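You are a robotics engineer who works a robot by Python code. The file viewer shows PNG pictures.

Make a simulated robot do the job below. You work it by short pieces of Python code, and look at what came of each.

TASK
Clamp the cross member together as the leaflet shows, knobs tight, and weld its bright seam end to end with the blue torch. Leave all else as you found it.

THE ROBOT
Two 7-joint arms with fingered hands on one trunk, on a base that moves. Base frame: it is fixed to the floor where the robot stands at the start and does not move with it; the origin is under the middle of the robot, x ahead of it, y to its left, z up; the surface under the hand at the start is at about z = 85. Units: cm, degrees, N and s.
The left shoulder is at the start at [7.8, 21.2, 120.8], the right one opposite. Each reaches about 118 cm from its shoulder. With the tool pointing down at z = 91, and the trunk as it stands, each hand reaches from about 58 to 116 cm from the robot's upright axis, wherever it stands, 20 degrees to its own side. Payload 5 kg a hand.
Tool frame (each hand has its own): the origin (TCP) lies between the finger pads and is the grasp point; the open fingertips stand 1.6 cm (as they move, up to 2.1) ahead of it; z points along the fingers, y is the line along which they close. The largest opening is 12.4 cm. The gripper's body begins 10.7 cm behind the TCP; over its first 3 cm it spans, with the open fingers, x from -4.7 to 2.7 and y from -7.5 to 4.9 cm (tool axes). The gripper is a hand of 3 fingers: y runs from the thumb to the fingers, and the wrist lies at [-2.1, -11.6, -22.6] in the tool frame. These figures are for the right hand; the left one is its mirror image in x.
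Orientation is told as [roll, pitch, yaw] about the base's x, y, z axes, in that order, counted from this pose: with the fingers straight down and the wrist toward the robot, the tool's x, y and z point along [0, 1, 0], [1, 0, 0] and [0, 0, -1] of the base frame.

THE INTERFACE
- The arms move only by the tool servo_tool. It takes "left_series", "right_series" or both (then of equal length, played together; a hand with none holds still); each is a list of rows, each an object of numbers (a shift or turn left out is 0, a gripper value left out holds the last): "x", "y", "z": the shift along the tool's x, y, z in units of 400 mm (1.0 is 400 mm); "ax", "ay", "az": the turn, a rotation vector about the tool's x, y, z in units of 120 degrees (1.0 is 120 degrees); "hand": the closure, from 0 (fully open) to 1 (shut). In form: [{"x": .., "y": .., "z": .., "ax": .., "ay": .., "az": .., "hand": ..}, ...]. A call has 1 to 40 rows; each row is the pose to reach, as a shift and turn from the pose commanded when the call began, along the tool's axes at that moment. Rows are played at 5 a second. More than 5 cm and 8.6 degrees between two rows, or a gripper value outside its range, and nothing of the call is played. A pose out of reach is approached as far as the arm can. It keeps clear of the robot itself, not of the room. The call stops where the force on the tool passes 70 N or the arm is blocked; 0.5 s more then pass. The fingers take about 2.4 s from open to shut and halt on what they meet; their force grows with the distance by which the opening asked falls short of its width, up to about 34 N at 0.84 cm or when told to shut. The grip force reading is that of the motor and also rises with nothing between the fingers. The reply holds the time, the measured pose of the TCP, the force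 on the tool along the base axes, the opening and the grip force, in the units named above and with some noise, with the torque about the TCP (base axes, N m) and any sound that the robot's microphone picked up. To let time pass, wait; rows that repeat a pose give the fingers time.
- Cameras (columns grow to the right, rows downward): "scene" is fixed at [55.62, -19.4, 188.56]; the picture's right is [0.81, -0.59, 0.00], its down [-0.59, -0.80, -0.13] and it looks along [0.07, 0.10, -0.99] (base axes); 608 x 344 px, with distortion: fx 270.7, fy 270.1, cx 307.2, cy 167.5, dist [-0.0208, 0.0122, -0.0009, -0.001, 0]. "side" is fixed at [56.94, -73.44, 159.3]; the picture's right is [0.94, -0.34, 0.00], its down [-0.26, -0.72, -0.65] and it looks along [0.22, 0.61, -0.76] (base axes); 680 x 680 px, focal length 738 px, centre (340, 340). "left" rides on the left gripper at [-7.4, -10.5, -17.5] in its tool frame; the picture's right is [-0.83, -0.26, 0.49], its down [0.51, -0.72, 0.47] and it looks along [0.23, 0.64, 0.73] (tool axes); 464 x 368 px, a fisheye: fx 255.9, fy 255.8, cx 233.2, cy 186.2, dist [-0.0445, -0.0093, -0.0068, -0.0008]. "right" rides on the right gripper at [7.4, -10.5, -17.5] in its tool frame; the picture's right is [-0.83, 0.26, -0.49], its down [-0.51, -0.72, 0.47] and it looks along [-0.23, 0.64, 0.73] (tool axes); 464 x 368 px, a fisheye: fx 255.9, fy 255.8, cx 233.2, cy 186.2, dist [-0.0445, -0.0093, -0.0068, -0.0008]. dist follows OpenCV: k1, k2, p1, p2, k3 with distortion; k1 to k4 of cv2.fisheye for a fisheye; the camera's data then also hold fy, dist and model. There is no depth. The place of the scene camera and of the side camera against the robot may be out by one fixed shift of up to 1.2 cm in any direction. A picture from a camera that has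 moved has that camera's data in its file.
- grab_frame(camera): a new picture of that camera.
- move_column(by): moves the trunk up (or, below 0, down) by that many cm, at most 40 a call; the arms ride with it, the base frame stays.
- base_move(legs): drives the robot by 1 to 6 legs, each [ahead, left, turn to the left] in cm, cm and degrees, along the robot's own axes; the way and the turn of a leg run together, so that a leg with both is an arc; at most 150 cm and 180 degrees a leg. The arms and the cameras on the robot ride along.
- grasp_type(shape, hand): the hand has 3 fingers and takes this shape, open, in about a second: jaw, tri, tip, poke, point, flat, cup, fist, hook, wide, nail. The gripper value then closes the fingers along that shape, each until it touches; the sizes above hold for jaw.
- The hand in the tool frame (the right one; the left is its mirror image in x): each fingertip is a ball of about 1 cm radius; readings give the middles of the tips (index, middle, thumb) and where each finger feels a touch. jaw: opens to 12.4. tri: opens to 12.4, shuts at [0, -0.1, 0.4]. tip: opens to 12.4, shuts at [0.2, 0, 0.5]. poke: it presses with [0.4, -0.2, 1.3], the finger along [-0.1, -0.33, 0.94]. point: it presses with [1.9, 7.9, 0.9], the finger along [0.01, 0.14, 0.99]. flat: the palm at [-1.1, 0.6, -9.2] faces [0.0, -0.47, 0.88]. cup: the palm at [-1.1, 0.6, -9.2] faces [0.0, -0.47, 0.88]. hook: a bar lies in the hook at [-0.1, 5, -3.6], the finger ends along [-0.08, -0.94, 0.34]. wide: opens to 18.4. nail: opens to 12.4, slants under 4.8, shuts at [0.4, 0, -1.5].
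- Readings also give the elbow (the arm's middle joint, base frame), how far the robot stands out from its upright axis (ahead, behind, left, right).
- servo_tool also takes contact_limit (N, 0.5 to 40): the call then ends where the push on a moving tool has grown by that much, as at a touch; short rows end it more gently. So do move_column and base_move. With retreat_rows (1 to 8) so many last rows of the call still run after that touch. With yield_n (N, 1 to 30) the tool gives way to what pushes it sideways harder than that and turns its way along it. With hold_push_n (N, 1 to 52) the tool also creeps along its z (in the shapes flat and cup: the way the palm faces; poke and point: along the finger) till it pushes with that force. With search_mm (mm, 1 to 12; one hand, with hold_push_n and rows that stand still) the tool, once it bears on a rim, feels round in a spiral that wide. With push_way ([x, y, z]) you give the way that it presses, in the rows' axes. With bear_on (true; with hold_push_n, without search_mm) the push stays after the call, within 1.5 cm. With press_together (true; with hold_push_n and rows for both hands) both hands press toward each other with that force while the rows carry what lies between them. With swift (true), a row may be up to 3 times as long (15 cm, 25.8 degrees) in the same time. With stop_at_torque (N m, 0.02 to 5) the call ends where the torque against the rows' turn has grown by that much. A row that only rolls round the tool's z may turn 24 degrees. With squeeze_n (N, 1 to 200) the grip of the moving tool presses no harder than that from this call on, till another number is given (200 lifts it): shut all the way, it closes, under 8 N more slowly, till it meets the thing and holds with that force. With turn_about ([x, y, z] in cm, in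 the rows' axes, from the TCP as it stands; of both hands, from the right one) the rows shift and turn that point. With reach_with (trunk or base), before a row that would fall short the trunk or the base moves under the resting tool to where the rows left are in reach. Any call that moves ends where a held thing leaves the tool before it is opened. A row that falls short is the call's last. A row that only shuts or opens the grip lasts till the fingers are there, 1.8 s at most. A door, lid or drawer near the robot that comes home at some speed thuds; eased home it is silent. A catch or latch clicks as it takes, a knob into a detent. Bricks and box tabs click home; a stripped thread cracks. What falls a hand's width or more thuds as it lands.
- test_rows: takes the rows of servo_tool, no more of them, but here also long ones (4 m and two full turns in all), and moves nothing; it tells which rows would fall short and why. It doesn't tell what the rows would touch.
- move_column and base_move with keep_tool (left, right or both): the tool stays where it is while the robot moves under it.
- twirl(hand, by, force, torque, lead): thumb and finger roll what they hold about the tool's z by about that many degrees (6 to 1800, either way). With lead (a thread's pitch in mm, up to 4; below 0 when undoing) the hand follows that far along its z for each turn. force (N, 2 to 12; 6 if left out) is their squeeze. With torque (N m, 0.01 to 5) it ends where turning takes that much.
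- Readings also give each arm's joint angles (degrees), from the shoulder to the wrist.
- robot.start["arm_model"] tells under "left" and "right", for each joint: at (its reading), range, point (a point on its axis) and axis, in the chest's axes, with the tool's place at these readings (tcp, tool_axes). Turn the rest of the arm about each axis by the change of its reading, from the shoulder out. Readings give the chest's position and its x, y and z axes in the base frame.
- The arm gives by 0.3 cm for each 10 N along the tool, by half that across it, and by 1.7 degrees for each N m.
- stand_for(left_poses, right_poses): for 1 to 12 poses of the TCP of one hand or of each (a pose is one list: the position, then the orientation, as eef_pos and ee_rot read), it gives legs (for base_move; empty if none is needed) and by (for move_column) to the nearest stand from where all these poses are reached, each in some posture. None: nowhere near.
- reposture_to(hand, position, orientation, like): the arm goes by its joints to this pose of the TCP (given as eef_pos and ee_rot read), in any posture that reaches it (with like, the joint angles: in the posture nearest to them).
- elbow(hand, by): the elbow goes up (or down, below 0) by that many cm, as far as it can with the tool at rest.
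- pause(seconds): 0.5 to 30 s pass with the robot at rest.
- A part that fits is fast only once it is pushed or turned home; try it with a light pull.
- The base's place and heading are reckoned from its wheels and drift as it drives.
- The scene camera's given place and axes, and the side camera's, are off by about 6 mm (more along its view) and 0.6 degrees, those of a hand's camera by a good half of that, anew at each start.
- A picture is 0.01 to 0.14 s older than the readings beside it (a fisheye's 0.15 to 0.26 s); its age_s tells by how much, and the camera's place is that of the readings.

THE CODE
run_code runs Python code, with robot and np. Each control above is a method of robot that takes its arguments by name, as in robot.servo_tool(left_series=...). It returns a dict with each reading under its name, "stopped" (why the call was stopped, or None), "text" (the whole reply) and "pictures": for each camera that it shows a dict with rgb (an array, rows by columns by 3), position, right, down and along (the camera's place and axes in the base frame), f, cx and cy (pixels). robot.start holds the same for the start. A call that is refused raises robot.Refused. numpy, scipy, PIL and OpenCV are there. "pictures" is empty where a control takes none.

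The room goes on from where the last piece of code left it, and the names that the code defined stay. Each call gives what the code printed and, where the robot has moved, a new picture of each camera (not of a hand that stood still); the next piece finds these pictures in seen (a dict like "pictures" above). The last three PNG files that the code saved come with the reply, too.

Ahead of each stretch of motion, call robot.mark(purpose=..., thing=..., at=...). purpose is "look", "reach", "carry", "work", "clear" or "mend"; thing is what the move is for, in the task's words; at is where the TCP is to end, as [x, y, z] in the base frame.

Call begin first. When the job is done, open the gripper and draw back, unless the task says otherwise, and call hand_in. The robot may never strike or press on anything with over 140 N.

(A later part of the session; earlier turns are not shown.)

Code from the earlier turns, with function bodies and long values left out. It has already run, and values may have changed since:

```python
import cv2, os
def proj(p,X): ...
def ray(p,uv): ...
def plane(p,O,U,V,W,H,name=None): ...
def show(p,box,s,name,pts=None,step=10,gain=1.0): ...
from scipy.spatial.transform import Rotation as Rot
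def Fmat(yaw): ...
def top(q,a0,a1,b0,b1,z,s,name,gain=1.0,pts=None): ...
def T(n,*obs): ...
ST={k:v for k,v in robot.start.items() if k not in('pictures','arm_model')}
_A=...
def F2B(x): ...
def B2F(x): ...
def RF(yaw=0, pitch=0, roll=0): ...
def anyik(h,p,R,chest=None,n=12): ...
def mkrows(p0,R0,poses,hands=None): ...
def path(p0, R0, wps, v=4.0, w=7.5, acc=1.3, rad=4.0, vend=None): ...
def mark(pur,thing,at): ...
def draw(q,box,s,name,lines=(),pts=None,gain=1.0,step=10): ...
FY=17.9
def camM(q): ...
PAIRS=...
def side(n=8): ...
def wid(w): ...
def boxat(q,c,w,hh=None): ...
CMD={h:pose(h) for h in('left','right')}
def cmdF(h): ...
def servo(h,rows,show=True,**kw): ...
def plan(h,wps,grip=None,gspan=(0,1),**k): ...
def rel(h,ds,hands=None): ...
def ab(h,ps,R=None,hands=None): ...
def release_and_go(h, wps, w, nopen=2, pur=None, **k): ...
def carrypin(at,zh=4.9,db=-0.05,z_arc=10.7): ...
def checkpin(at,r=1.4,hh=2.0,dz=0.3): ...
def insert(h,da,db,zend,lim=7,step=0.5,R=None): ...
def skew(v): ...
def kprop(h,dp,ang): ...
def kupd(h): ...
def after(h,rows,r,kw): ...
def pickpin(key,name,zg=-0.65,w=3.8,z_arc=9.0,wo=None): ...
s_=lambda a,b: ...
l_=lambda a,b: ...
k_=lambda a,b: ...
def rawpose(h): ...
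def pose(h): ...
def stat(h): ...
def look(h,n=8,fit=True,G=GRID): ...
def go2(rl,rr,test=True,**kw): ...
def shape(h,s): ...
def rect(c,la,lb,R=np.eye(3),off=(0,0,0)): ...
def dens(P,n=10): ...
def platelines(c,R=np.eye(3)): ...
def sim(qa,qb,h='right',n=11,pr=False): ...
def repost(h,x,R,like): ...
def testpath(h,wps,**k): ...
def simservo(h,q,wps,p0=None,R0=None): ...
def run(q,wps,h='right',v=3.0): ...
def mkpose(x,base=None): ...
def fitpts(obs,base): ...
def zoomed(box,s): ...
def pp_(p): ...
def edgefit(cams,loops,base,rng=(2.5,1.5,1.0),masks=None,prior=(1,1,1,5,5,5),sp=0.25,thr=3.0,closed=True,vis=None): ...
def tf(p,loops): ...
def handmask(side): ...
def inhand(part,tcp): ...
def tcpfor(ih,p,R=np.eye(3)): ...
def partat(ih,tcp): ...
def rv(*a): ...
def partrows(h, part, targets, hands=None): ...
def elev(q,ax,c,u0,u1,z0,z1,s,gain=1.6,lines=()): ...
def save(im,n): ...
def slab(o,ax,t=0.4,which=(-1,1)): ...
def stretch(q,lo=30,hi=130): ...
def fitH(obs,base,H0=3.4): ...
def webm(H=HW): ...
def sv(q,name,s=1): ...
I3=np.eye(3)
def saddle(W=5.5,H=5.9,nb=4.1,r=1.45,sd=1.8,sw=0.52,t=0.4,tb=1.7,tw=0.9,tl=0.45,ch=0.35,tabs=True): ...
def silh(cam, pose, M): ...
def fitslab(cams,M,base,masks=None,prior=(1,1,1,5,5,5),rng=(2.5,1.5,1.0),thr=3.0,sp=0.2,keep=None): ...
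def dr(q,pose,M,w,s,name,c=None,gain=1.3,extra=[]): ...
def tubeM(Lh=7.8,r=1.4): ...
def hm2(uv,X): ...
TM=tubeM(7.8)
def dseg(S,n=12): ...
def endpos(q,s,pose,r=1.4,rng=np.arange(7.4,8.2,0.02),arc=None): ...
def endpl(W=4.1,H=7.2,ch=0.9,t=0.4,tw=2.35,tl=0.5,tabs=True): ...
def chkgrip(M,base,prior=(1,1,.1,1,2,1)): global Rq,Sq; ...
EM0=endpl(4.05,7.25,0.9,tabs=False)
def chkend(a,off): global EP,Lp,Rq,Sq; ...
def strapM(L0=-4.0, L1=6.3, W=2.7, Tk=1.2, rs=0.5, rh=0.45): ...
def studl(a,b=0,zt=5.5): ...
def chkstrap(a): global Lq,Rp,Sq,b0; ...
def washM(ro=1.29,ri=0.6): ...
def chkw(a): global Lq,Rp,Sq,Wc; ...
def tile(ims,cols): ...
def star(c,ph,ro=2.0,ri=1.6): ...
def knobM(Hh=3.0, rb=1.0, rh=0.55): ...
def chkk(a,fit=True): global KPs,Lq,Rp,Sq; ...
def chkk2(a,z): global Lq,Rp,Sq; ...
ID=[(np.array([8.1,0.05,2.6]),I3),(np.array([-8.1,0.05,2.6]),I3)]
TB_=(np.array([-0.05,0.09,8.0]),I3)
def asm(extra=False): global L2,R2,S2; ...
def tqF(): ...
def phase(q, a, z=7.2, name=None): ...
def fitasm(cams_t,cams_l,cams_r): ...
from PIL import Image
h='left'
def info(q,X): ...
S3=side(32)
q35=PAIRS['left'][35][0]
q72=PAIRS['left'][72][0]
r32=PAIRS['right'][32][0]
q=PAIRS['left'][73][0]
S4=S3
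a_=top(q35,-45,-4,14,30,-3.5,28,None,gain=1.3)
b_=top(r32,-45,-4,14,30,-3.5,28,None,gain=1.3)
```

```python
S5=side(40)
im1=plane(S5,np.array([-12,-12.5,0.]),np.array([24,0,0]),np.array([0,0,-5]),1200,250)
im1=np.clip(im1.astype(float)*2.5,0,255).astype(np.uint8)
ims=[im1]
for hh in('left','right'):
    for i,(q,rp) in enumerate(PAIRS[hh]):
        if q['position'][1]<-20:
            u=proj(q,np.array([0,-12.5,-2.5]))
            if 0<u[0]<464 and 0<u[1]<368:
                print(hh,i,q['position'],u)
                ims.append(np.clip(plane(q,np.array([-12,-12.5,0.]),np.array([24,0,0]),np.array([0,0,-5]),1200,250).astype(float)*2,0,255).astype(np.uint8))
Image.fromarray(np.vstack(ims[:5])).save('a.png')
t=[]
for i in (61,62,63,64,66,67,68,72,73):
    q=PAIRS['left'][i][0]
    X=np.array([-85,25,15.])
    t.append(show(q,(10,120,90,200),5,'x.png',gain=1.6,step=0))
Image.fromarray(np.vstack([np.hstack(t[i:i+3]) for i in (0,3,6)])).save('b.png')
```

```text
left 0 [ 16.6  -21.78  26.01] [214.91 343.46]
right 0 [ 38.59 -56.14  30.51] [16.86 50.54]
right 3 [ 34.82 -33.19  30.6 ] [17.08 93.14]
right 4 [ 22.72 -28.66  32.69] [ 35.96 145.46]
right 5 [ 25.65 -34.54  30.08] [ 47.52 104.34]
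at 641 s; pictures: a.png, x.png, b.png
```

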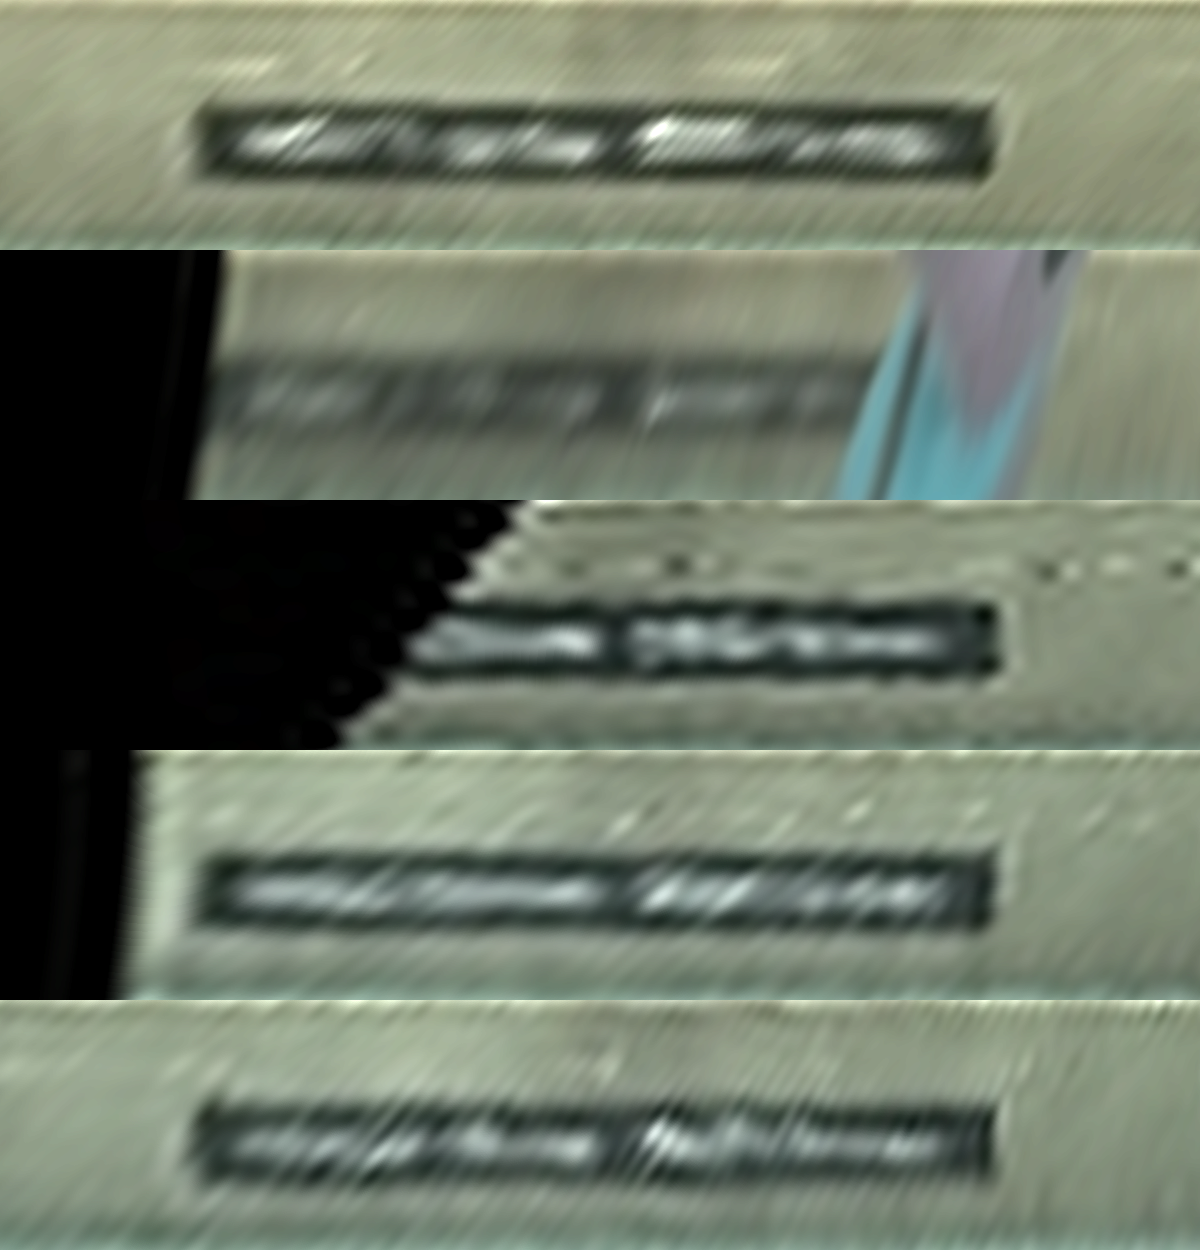

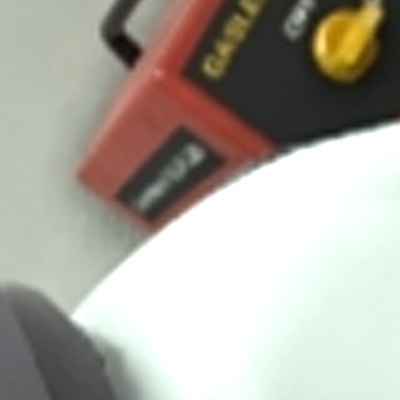

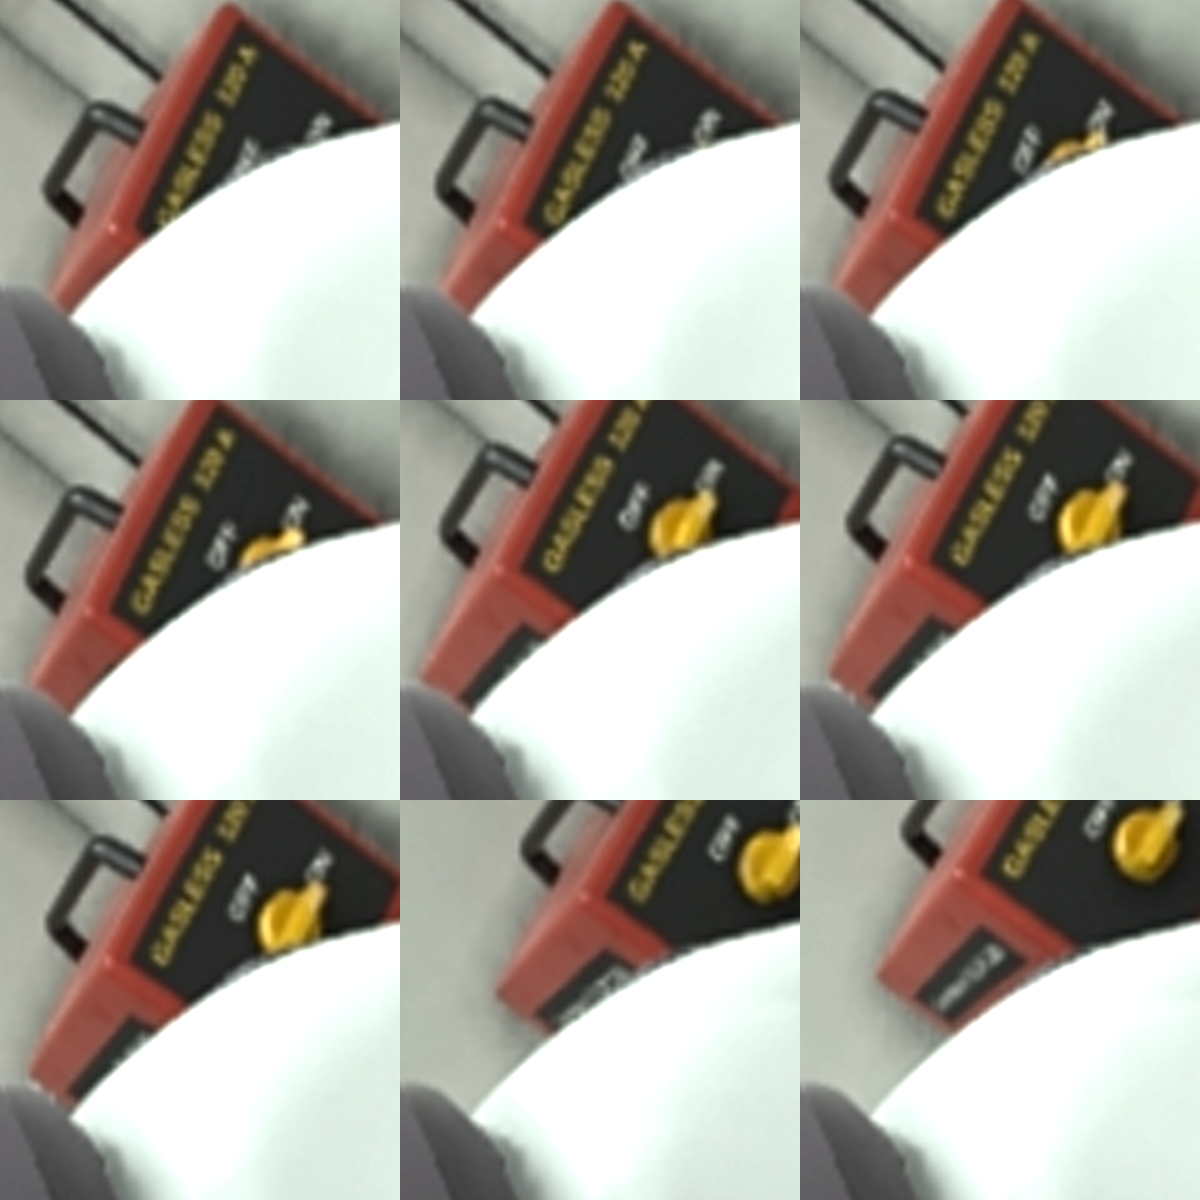

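```python
q73=PAIRS['left'][73][0]
W1=T('panel corner',(q73,(70.8,94.7)),(q35,(18.6,132.5)))
out=[];lab=[]
for hh in('left','right'):
    for i,(q,rp) in enumerate(PAIRS[hh]):
        X=W1+[0,-8,-10]; u=proj(q,X)
        if 0<u[0]<464 and 0<u[1]<368 and np.hypot(u[0]-233,u[1]-186)<265:
            lab.append((hh,i,np.round(u),round(np.linalg.norm(X-q['position']))))
print(lab)
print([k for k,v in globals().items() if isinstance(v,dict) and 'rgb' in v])
```

```text
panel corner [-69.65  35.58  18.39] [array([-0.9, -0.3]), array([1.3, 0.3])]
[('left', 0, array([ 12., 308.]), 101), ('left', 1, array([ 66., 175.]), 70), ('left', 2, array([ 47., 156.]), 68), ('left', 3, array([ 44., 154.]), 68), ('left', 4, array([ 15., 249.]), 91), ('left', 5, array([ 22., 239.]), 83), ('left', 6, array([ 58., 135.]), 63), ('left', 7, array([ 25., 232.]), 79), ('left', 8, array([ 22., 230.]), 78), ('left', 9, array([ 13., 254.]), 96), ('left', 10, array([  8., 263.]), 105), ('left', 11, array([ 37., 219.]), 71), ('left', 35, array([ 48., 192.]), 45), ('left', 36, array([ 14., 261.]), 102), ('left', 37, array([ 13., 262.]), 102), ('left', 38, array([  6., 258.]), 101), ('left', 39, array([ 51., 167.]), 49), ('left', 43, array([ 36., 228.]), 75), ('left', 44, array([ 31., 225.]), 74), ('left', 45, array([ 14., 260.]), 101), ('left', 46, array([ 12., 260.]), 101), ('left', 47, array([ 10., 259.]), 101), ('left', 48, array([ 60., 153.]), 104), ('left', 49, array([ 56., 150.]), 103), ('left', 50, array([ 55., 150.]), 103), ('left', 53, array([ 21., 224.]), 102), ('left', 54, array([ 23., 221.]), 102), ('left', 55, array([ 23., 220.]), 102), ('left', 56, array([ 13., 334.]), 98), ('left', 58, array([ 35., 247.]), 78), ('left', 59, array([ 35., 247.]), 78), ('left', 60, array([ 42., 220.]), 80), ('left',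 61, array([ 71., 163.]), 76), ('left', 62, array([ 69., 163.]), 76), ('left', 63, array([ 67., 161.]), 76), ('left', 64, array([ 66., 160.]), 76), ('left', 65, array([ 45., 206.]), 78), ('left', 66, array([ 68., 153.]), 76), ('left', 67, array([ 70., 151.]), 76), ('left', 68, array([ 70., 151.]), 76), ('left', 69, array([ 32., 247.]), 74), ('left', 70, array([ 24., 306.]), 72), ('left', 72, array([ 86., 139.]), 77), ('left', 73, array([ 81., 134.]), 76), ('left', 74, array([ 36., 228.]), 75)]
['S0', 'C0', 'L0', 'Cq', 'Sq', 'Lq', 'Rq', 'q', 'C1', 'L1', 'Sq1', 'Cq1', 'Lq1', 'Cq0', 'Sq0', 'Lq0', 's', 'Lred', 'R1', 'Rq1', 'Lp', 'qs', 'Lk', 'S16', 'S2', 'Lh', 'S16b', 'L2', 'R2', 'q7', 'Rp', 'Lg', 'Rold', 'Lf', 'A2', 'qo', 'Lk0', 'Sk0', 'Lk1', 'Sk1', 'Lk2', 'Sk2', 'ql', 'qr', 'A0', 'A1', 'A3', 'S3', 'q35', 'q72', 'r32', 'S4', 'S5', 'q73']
at 641 s; pictures: none, as the robot has not moved
```

```python
def onplane(q,uv,p0,n):
    d=ray(q,np.array(uv,float)); t=((p0-q['position'])@n)/(d@n); return q['position']+d*t
n=np.array([1.,0,0])
c=[onplane(q73,uv,W1,n) for uv in[(70.8,94.7),(46,134.3),(101.5,120.5)]]; print(c)
ims=[]
for hh,i in[('left',73),('left',72),('left',6),('left',2),('left',3),('left',1),('left',48),('left',49)]:
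    q=PAIRS[hh][i][0]
    im=plane(q,np.array([W1[0],17,21.]),np.array([0,22,0]),np.array([0,0,-26]),330,390); ims.append(np.clip(im.astype(float)*1.6,0,255).astype(np.uint8))
Image.fromarray(np.vstack([np.hstack(ims[:4]),np.hstack(ims[4:])])).save('a.png')
print(list(robot.start['pictures'].keys()))
tl=[robot.start['pictures'][k]['rgb'] for k in('left','right')]
Image.fromarray(np.hstack(tl)).resize((1856,736),Image.LANCZOS).save('b.png')
```

```text
[array([-69.65,  35.71,  18.09]), array([-69.65,  21.14,  18.08]), array([-69.65,  35.72,   4.43])]
['scene', 'right', 'left', 'side']
at 641 s; pictures: a.png, b.png
```

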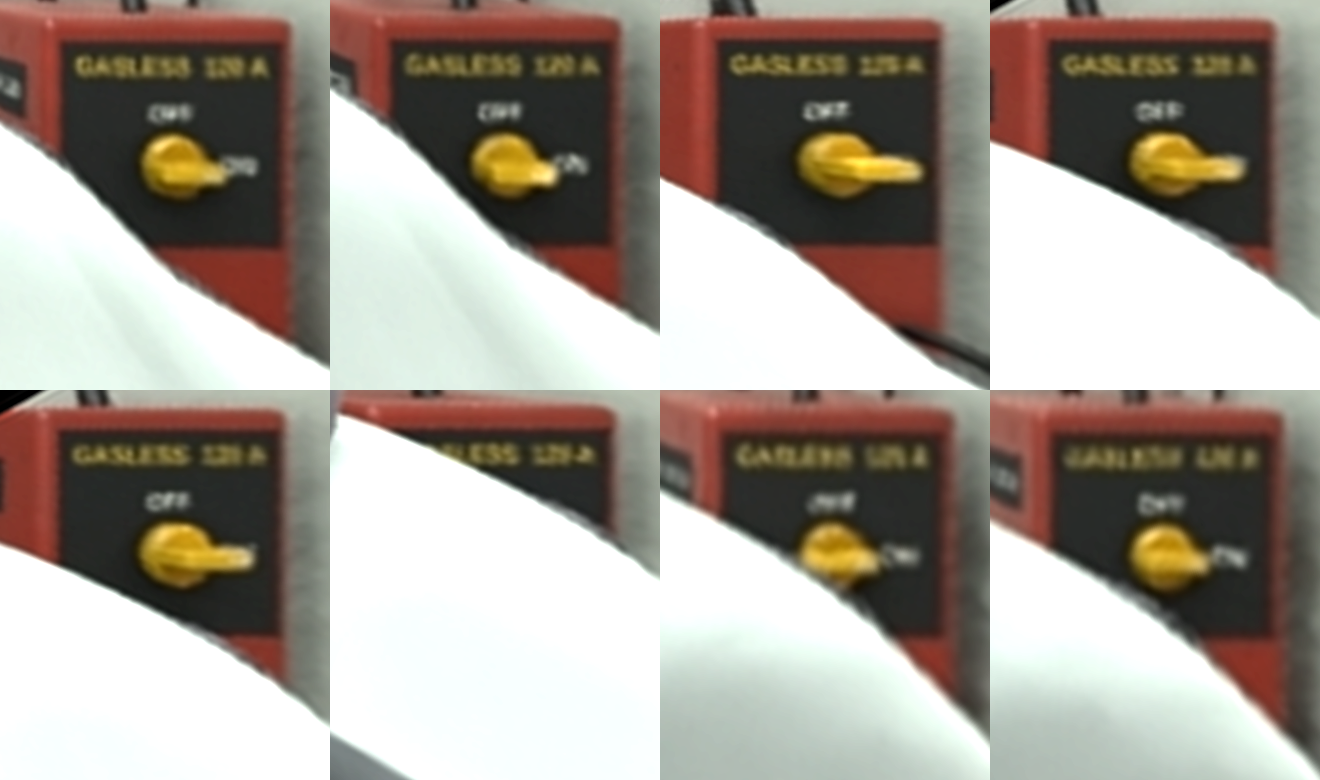

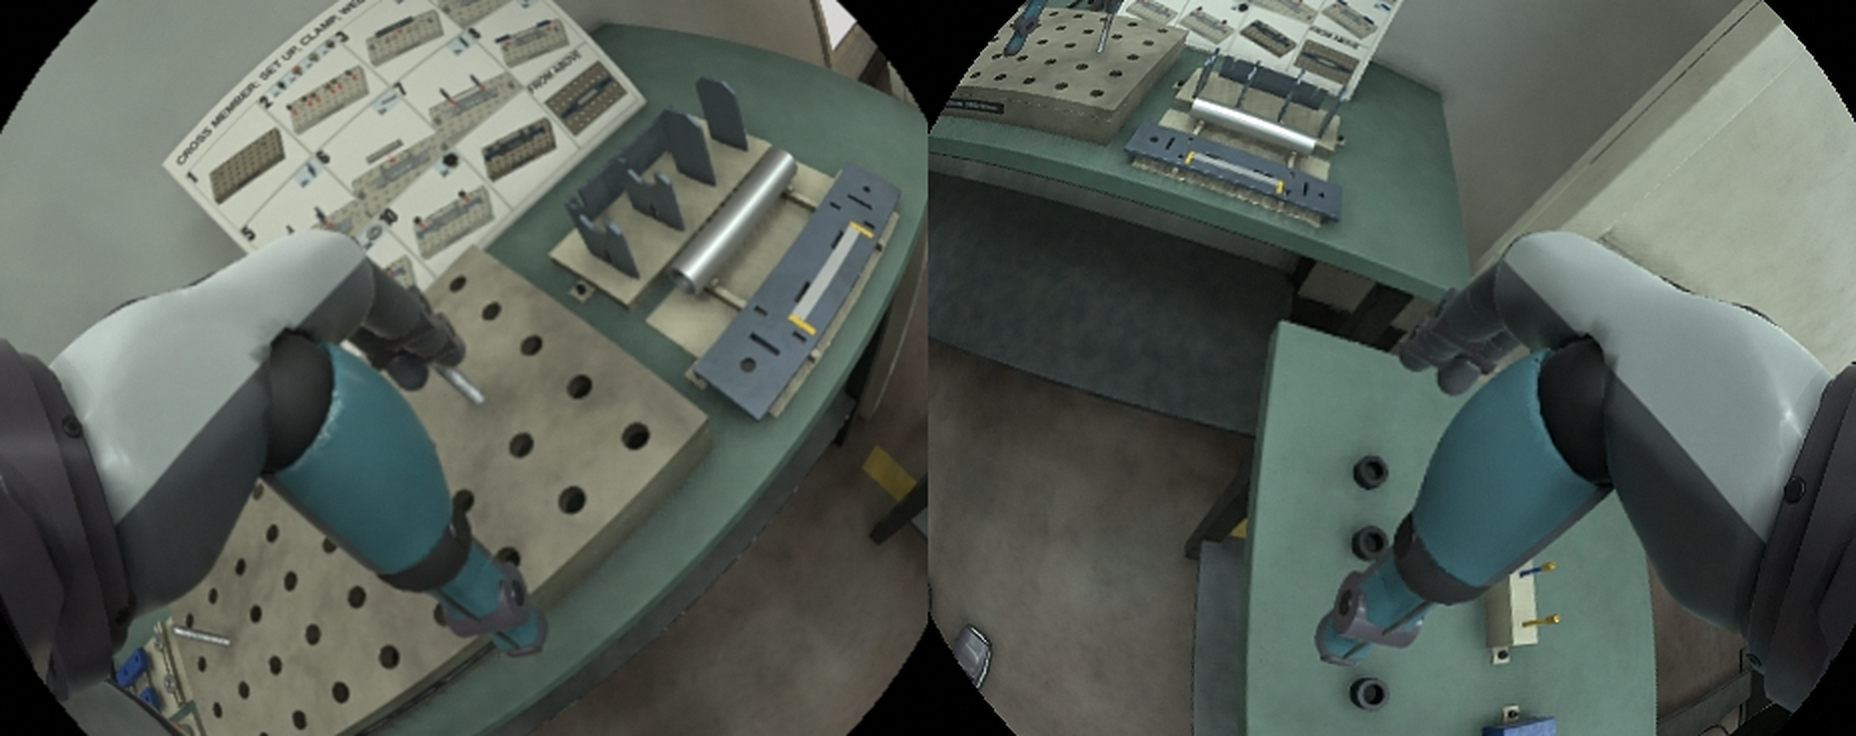

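```python
am=robot.start['arm_model']['left']
print(am.keys() if hasattr(am,'keys') else am)
print(am)
print(B2F(ST['chest position']))
```

```text
dict_keys(['at', 'range', 'point', 'axis', 'slides', 'tcp', 'tool_axes'])
{'at': [78.01, 12.88, -41.1, 114.08, 18.81, -113.39, 47.45], 'range': [[-66.0, 170.0], [-23.0, 147.0], [-147.0, 147.0], [2.0, 144.0], [-164.0, 164.0], [-115.0, 115.0], [-172.0, 172.0]], 'point': [[2.0, 12.79, 0.0], [2.0, 21.17, 0.0], [15.68, 24.37, -2.91], [48.69, 29.54, -7.15], [50.63, 19.78, 3.5], [47.17, -0.52, 25.36], [52.21, -0.52, 23.16]], 'axis': [[0.0, -1.0, 0.0], [0.2078, 0.0, 0.9782], [-0.9536, -0.2229, 0.2026], [0.0277, -0.7346, -0.6779], [0.1153, 0.676, -0.7278], [-0.2939, -0.6767, -0.675], [-0.9167, -0.0005, 0.3997]], 'slides': [False, False, False, False, False, False, False], 'tcp': [68.34, -2.65, 11.41], 'tool_axes': [[-0.0007, 1.0, -0.0003], [0.8708, 0.0008, 0.4916], [0.4916, 0.0001, -0.8708]]}
[ -9.64 -70.36  31.88]
at 641 s; pictures: none, as the robot has not moved
```

```python
FM=Fmat(FY)
TO=np.array([-28.2,25.8,-3.4]); WT=np.array([20.05,-7.85,0.0]); NZ=np.array([1,-1,0])/2**.5
def rot(ax,deg): ax=np.array(ax,float); return Rot.from_rotvec(ax/np.linalg.norm(ax)*np.radians(deg)).as_matrix()
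def weldR(phi,gam=0,al=45):
    n0=np.array([0,np.cos(np.radians(al)),-np.sin(np.radians(al))]); w=np.cross(n0,[1,0,0])  # w ~ (0,-.7,-.7)
    n=n0*np.cos(np.radians(gam))+np.array([1,0,0])*np.sin(np.radians(gam)); ax=np.cross(w,n)
    zt=np.cos(np.radians(phi))*w+np.sin(np.radians(phi))*ax
    m=np.cross(n,zt); t=(n+m)/2**.5; s=(m-n)/2**.5
    return np.array([t,s,np.cross(t,s)]).T
def gripT(psi):  # tool pose in torch frame
    R=rot([0,1,0],-psi)@np.diag([-1.,1,-1]); return np.array([0,-0.5,0])-R[:,2]*0.45,R
def tcp_of(tp_,g): return tp_[0]+tp_[1]@g[0],tp_[1]@g[1]
def weldpose(a,phi,gam=0,al=45,off=0):
    R=weldR(phi,gam,al); tip=np.array([a,-0.2,2.6])-off*(R@NZ); return tip-R@WT,R
print(weldR(90).T, gripT(25)[1].T)
qc=np.array(ST['left_joint angles'],float)
rg=_A['left']['rng']
for psi in(-25,0,25):
    g=gripT(psi); P,R=tcp_of((TO,I3),g)
    o=run(qc,[((-18,5,16),RF(0)),(P+[0,0,8],FM@R),(P,FM@R)],h='left'); qp=o[-1,:7]; print('psi',psi,'pick',np.round(o[-1]))
    for phi in(0,30,60,90,110,130,150):
        Pw,Rw=tcp_of(weldpose(0,phi),g)
        sols=anyik('left',F2B(Pw),FM@Rw,n=25)
        best=sorted(sols,key=lambda q:-np.min(np.minimum(q-rg[:,0],rg[:,1]-q)))[:1]
        o=run(qp,[(P+[0,0,15],FM@R),(Pw+[-8,-4,8],FM@Rw),(Pw,FM@Rw)],h='left')
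        print('  phi',phi,'tcp',np.round(Pw),'path maxerr %.1f'%o[:,7].max(),np.round(o[-1]),'| any',len(sols),np.round(best))
```

```text
[[-0.  0. -1.]
 [-0. -1. -0.]
 [-1.  0.  0.]] [[-0.91  0.   -0.42]
 [ 0.    1.    0.  ]
 [ 0.42  0.   -0.91]]
psi -25 pick [114.  47. -96.  75.  44. -72.  50.   0. -49. -19.  27.]
  phi 0 tcp [  9. -14.  16.] path maxerr 21.2 [ 133.   19. -123.   73.  162. -113.  170.   19.  -27.  -15.   40.] | any 0 []
  phi 30 tcp [  7. -10.  20.] path maxerr 19.6 [ 118.   29.  -97.   66.  162. -113.  170.   16.  -35.  -15.   30.] | any 3 [[113.  29. -87.  66.  -9. 113.  17.]]
  phi 60 tcp [ 4. -8. 22.] path maxerr 16.9 [ 98.  40. -69.  77. 162. -97. 170.  12. -45. -19.  18.] | any 12 [[ 120.   43. -103.   80.    8.   94.  -12.]]
  phi 90 tcp [-0. -8. 22.] path maxerr 13.0 [ 70.  43. -36.  93. 162. -79. 170.   5. -51. -28.   5.] | any 11 [[ 88.  53. -64.  93.   2.  77. -20.]]
  phi 110 tcp [-3. -8. 22.] path maxerr 0.0 [ 108.   60. -102.  100. -149.  -76.  121.    0.  -59.  -25.   25.] | any 10 [[ 73.  56. -55. 100.  10.  69. -39.]]
  phi 130 tcp [-6. -9. 21.] path maxerr 0.0 [ 109.   60. -112.  106. -134.  -81.   94.    0.  -59.  -25.   24.] | any 20 [[ 67.  58. -58. 106.  25.  68. -67.]]
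  phi 150 tcp [ -8. -11.  19.] path maxerr 0.0 [ 110.   54. -122.  108. -121.  -94.   68.    0.  -55.  -23.   24.] | any 14 [[ 33.  17.  -5. 108. -16.  63. -42.]]
psi 0 pick [110.  55. -89.  76.  58. -55.  50.   0. -55. -22.  26.]
  phi 0 tcp [  9. -14.  17.] path maxerr 15.3 [ 148.    3. -145.   74.  162. -113.  170.   15.  -16.  -21.   51.] | any 0 []
  phi 30 tcp [  8. -10.  20.] path maxerr 16.6 [ 137.   21. -122.   67.  162. -113.  170.   14.  -29.  -16.   43.] | any 0 []
  phi 60 tcp [ 4. -8. 22.] path maxerr 18.7 [ 124.   40. -100.   77.  162.  -97.  170.   15.  -44.  -17.   33.] | any 7 [[101.  38. -59.  80. -30. 100.  30.]]
  phi 90 tcp [-0. -8. 23.] path maxerr 16.2 [ 93.  56. -65.  95. 162. -73. 170.  12. -57. -25.  19.] | any 17 [[ 98.  57. -68.  96. -13.  72.   5.]]
  phi 110 tcp [-3. -8. 22.] path maxerr 0.0 [ 124.   65. -111.  106. -159.  -61.  146.    0.  -62.  -27.   31.] | any 11 [[ 96.  66. -76. 106.   6.  59. -20.]]
  phi 130 tcp [-6. -9. 21.] path maxerr 0.0 [  95.   71.  -86.  114. -149.  -55.  126.    0.  -66.  -32.   23.] | any 11 [[ 40.  28.   1. 114. -43.  61.  13.]]
  phi 150 tcp [ -8. -11.  19.] path maxerr 0.0 [  95.   70.  -98.  119. -126.  -63.   92.    0.  -65.  -32.   22.] | any 15 [[ 50.  63. -44. 119.  34.  49. -70.]]
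psi 25 pick [103.  60. -82.  74.  82. -38.  41.   0. -59. -25.  24.]
  phi 0 tcp [  9. -14.  17.] path maxerr 11.1 [ 153.   -4. -145.   74.  157. -113.  170.   11.  -11.  -25.   54.] | any 0 []
  phi 30 tcp [  8. -11.  20.] path maxerr 13.5 [ 151.    5. -145.   67.  162. -113.  170.   13.  -18.  -21.   53.] | any 0 []
  phi 60 tcp [ 4. -8. 22.] path maxerr 19.9 [ 144.   29. -127.   74.  162. -100.  170.   18.  -37.  -18.   47.] | any 14 [[ 144.   32. -121.   79.  -10.   94.   18.]]
  phi 90 tcp [-0. -8. 23.] path maxerr 22.3 [ 128.   56. -105.   95.  162.  -73.  170.   19.  -56.  -23.   34.] | any 15 [[122.  56. -90.  96. -19.  73.  24.]]
  phi 110 tcp [-4. -8. 22.] path maxerr 0.0 [  74.   55.  -32.  107.  140.  -66. -142.    0.  -58.  -29.   12.] | any 11 [[ 75.  55. -34. 107. -39.  66.  37.]]
  phi 130 tcp [-6. -9. 21.] path maxerr 0.0 [ 53.  60. -21. 118. -31.  46.  22.   0. -64. -37.   9.] | any 13 [[ 51.  13.  16. 118. -74.  88.  55.]]
  phi 150 tcp [ -8. -11.  19.] path maxerr 0.0 [  78.   78.  -70.  126. -140.  -37.  126.    0.  -70.  -38.   23.] | any 15 [[  31.   32.    5.  126.  125.  -46. -148.]]
at 641 s; pictures: none, as the robot has not moved
```

```python
def rbox(c,hs,r,n=4):
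    P=[]
    d=np.array([[np.cos(a)*np.cos(e),np.sin(a)*np.cos(e),np.sin(e)] for a in np.linspace(0,np.pi/2,n) for e in np.linspace(0,np.pi/2,n)])
    for sx in(-1,1):
        for sy in(-1,1):
            for sz in(-1,1):
                s=np.array([sx,sy,sz]); P.append(np.array(c)+s*(np.array(hs)-r)+s*d*r)
    return np.vstack(P)
def ring(c,ax,r,n=20):
    ax=np.array(ax,float); ax/=np.linalg.norm(ax); e1=np.cross(ax,[0,0,1.]); e1/=np.linalg.norm(e1); e2=np.cross(ax,e1)
    t=np.linspace(0,2*np.pi,n,endpoint=False)[:,None]; return np.array(c)+r*(np.cos(t)*e1+np.sin(t)*e2)
TPAR=dict(h0=-10.8,h1=4.2,hw=1.9,hh=1.6,tw=2.9,bend=12.3,L=11.05,ang=45.)
def torchparts(p=None,press=0):
    p=p or TPAR; an=np.radians(p['ang']); n=np.array([np.cos(an),-np.sin(an),0]); B=np.array([p['bend'],0,0]); W=B+n*p['L']
    return dict(handle=rbox([(p['h0']+p['h1'])/2,0,0],[(p['h1']-p['h0'])/2,p['hw'],p['hh']],0.7),
      trig=rbox([0,-p['tw']+0.6+press,0],[2,0.6,0.9],0.3),
      neck=np.vstack([ring([p['h1']+1.4,0,0],[1,0,0],0.7),ring([p['bend']-1.3,0,0],[1,0,0],0.7)]),
      nozzle=np.vstack([ring(W-n*7.0,n,1.05),ring(W-n*3.4,n,1.05),ring(W-n*1.55,n,0.6)]),
      wire=np.vstack([ring(W-n*1.0,n,0.03),ring(W,n,0.03)]))
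def drawT(q,pose,box,s,name,gain=1.4,press=0,lines=(),parts=None):
    im=draw(q,box,s,name,lines=lines,gain=gain)
    for k,P in torchparts(press=press).items():
        if parts and k not in parts: continue
        uv=(proj(q,pose[0]+P@pose[1].T)-[box[0]-.5,box[1]-.5])*s-.5
        if np.abs(uv).max()>20000: continue
        hu=cv2.convexHull(np.round(uv*16).astype(np.int32)); cv2.polylines(im,[hu],True,(255,255,0),1,cv2.LINE_AA,4)
    Image.fromarray(im).save(name); return im
TP0=(TO.copy(),I3)
drawT(q35,TP0,(225,35,450,145),5.5,'a.png'); drawT(r32,TP0,(95,45,245,190),7,'b.png'); drawT(S5,TP0,(235,25,345,150),9,'c.png')
```

```text
at 641 s; pictures: a.png, b.png, c.png
```

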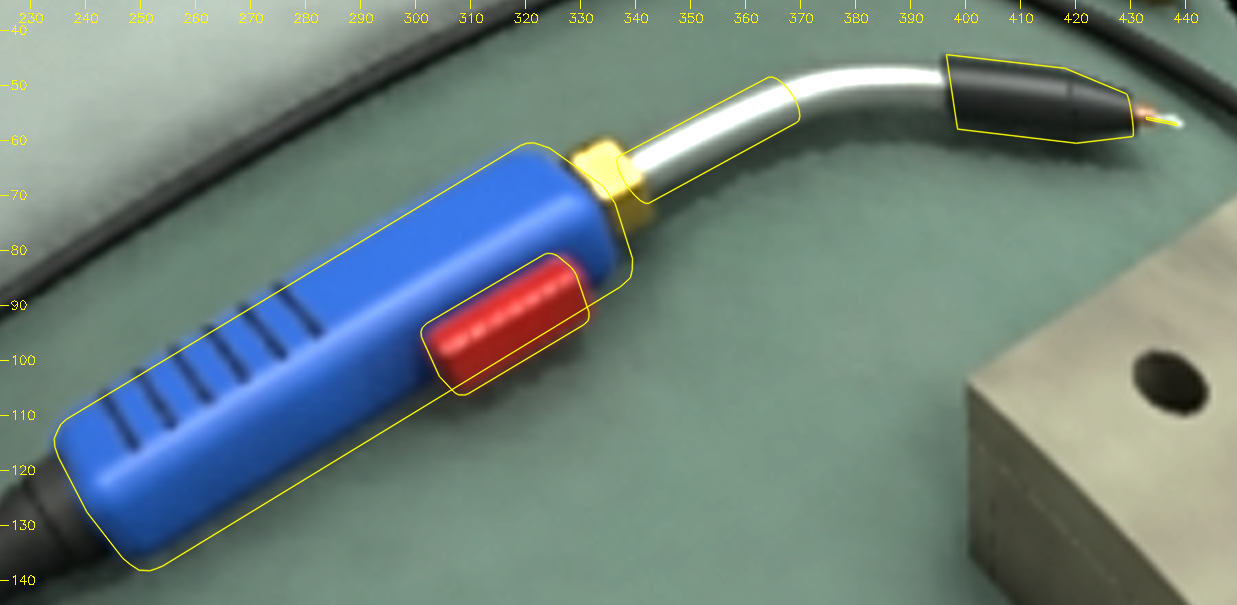

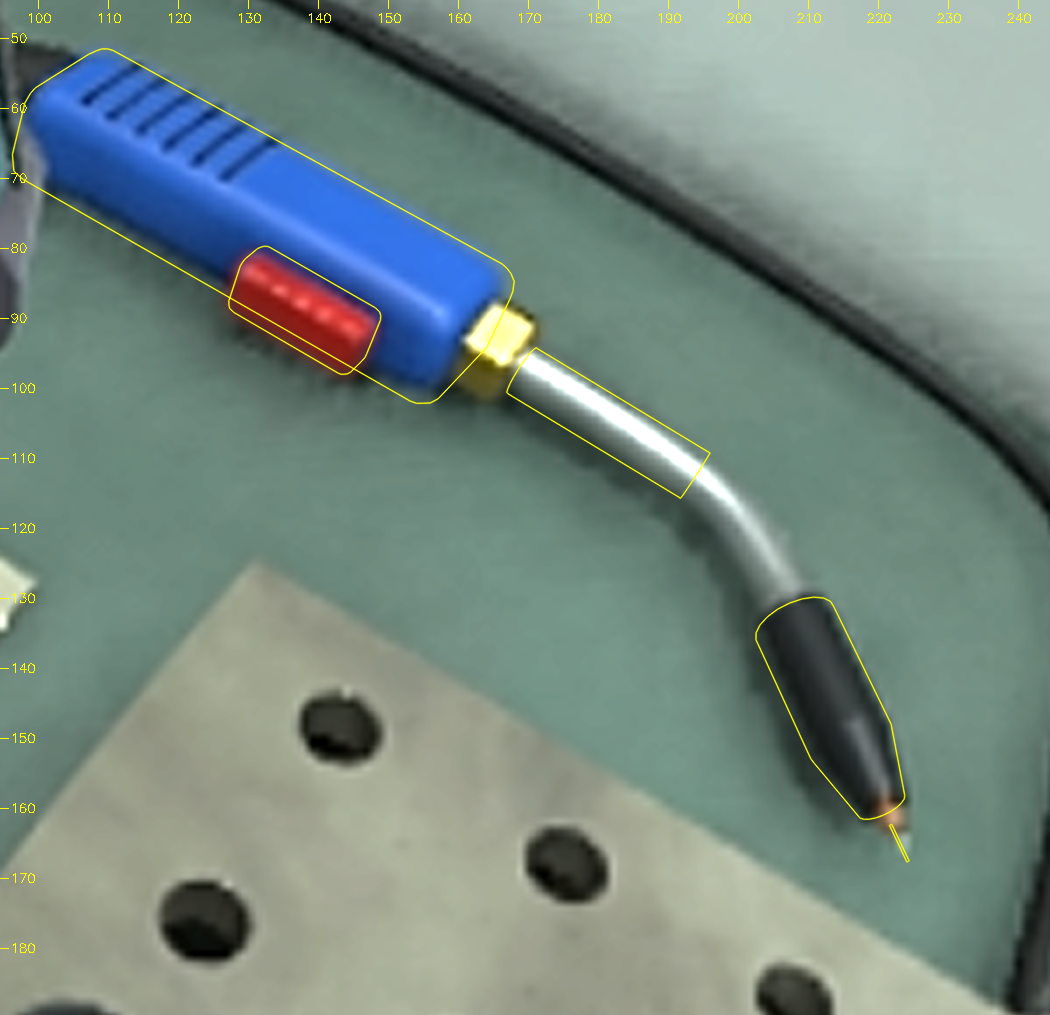

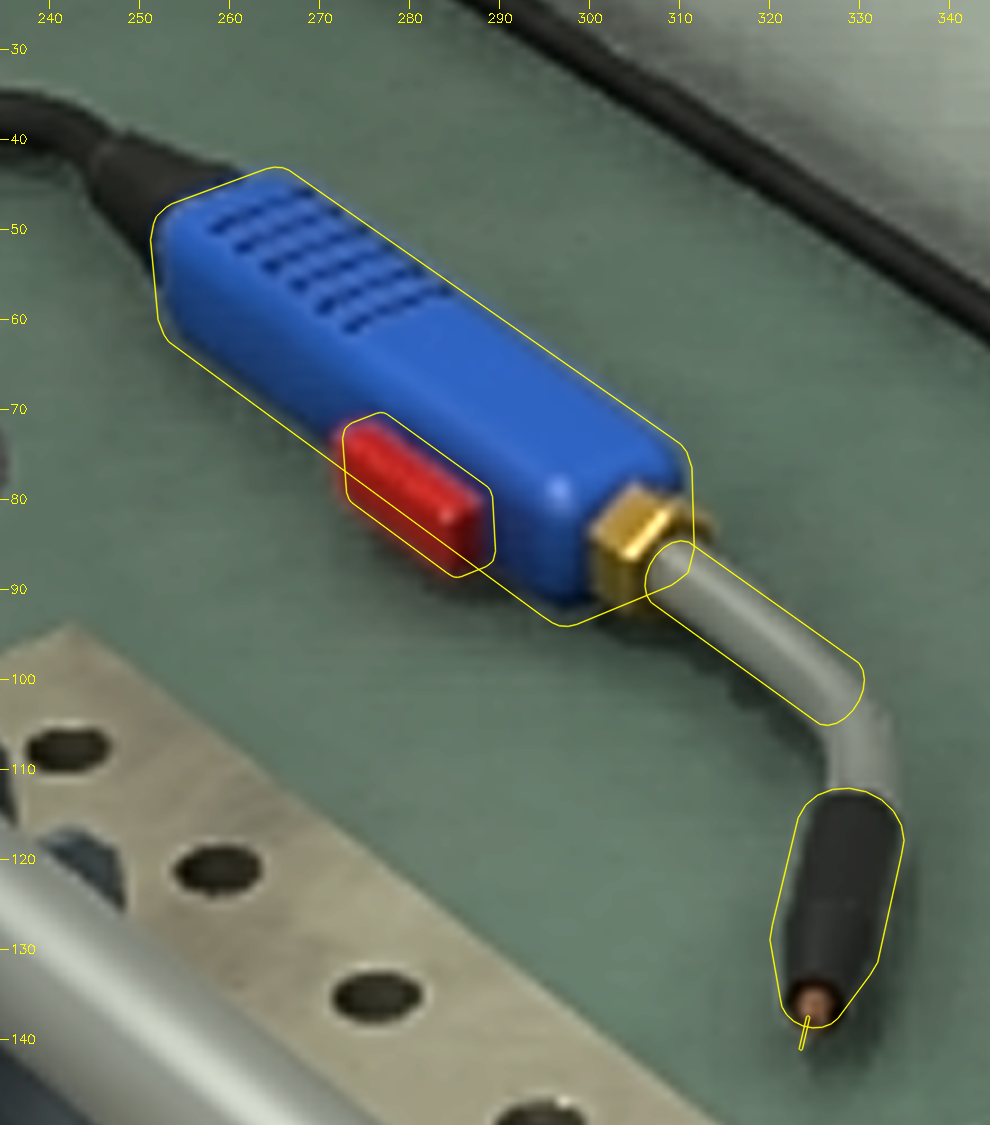

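```python
TO=np.array([-28.25,25.8,-3.3]); TPAR.update(h0=-10.65,h1=4.0,hw=1.8,hh=1.5,tw=2.95,bend=12.4,L=10.95)
PSI=22; G0=gripT(PSI); Pp,Rp_=tcp_of((TO+[0,0,0.15],I3),G0); print(Pp,Rp_)
hov=Pp-7*Rp_[:,2]
c=cmdF(h); print(c)
mark('clear','knob',(-15.3,0,12))
p0,R0=CMD[h]
pre=[(p0,R0),(p0,R0)]
ps=pre+path(p0,R0,[(F2B((c[0],c[1],13)),R0),(F2B((-25,14,12)),FM@rot([0,1,0],-10)@np.diag([-1.,1,-1])),(F2B(hov),FM@Rp_)],v=4,w=7.5,acc=1.0,rad=4)
hs=[wid(4.2),wid(5.4)]+[wid(min(7.2,6.0+0.5*i)) for i in range(len(ps)-2)]
rows=mkrows(p0,R0,ps,hs); print(len(rows)); print(robot.test_rows(left_series=rows)['text'][:200])
o=run(np.array(ST['left_joint angles'],float),[((c[0],c[1],13),R0),((-25,14,12),FM@rot([0,1,0],-10)@np.diag([-1.,1,-1])),(hov,FM@Rp_)],h='left'); print(np.round(o[::3]))
```

```text
[-28.42  25.3   -2.73] [[-0.93  0.    0.37]
 [ 0.    1.    0.  ]
 [-0.37  0.   -0.93]]
[-15.04  -0.07   7.02]
16
every row is in reach
left fingertips at the last pose, as now bent (base frame): [[93.2, 49.3, 93.7], [92.0, 51.7, 92.9], [88.1, 48.5, 93.6]]
[[118.  62. -87. 121.  55. -83.  77.   0. -60. -25.  31.]
 [119.  64. -85. 115.  59. -78.  70.   0. -61. -27.  31.]
 [118.  67. -84. 105.  63. -69.  63.   0. -63. -28.  31.]
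 [114.  66. -83.  93.  68. -57.  54.   0. -63. -28.  29.]
 [109.  64. -83.  79.  79. -46.  43.   0. -61. -27.  27.]]
at 641 s; pictures: scene, side
```

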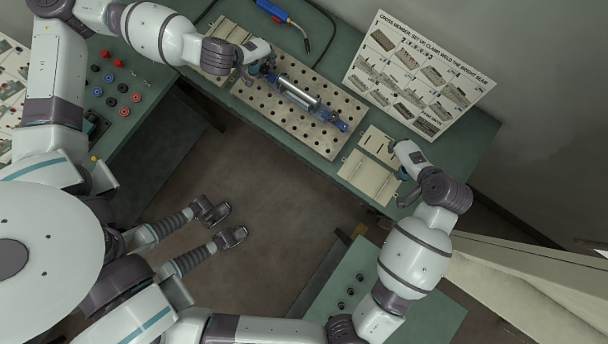

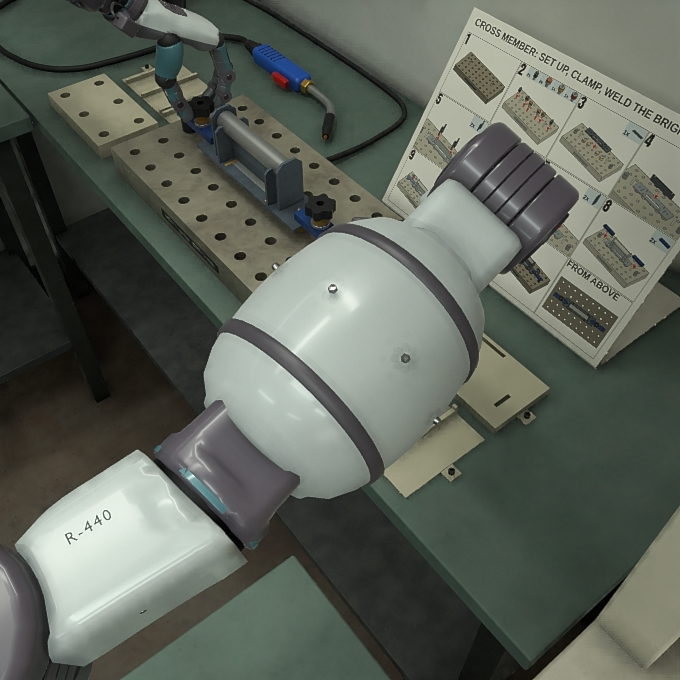

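```python
mark('reach','blue torch',Pp)
r=servo(h,rows)
Lh2=look('left',16); S6=side(16)
TP0=(TO.copy(),I3)
drawT(Lh2,TP0,(180,100,464,300),4.2,'a.png')
draw(S6,boxat(S6,(-3,0,6),75,65),7,'b.png',gain=1.5,lines=sum([tf(e,silh(S6,e,EM0)) for e in ID],[])+tf(TB_,TM(S6,TB_)))
```

```text
| left hand out of reach, approached as far as the arm can: row 1 (row 1: the arm can't take that pose from this posture; short by 0.0 cm and 4.0 degrees) | left joints allow a turn about the tool's z of: [240.0, -100.0]
left t=643.4 F[-15.24  -0.25   6.83] rpy[-0.1  0.   1.8] force(F)[-0.88 -0.45 -0.6 ] tq[0. 0. 0.] w=4.36 g=0.1 q=[116, 61, -88, 121, 52, -84, 82] elbF[-59. -25.  30.]
cmd-meas gap [ 15.8  -25.55   3.07]
n 18 rms 0.06 x [-0.07 -0.02  0.04  0.04 -0.05 -0.08]
vision TCP [-15.28  -0.24   6.87] minus reading [-0.04  0.    0.04] rot [ 0.04 -0.05 -0.08]
at 643 s; pictures: scene, left, side, a.png, b.png
```

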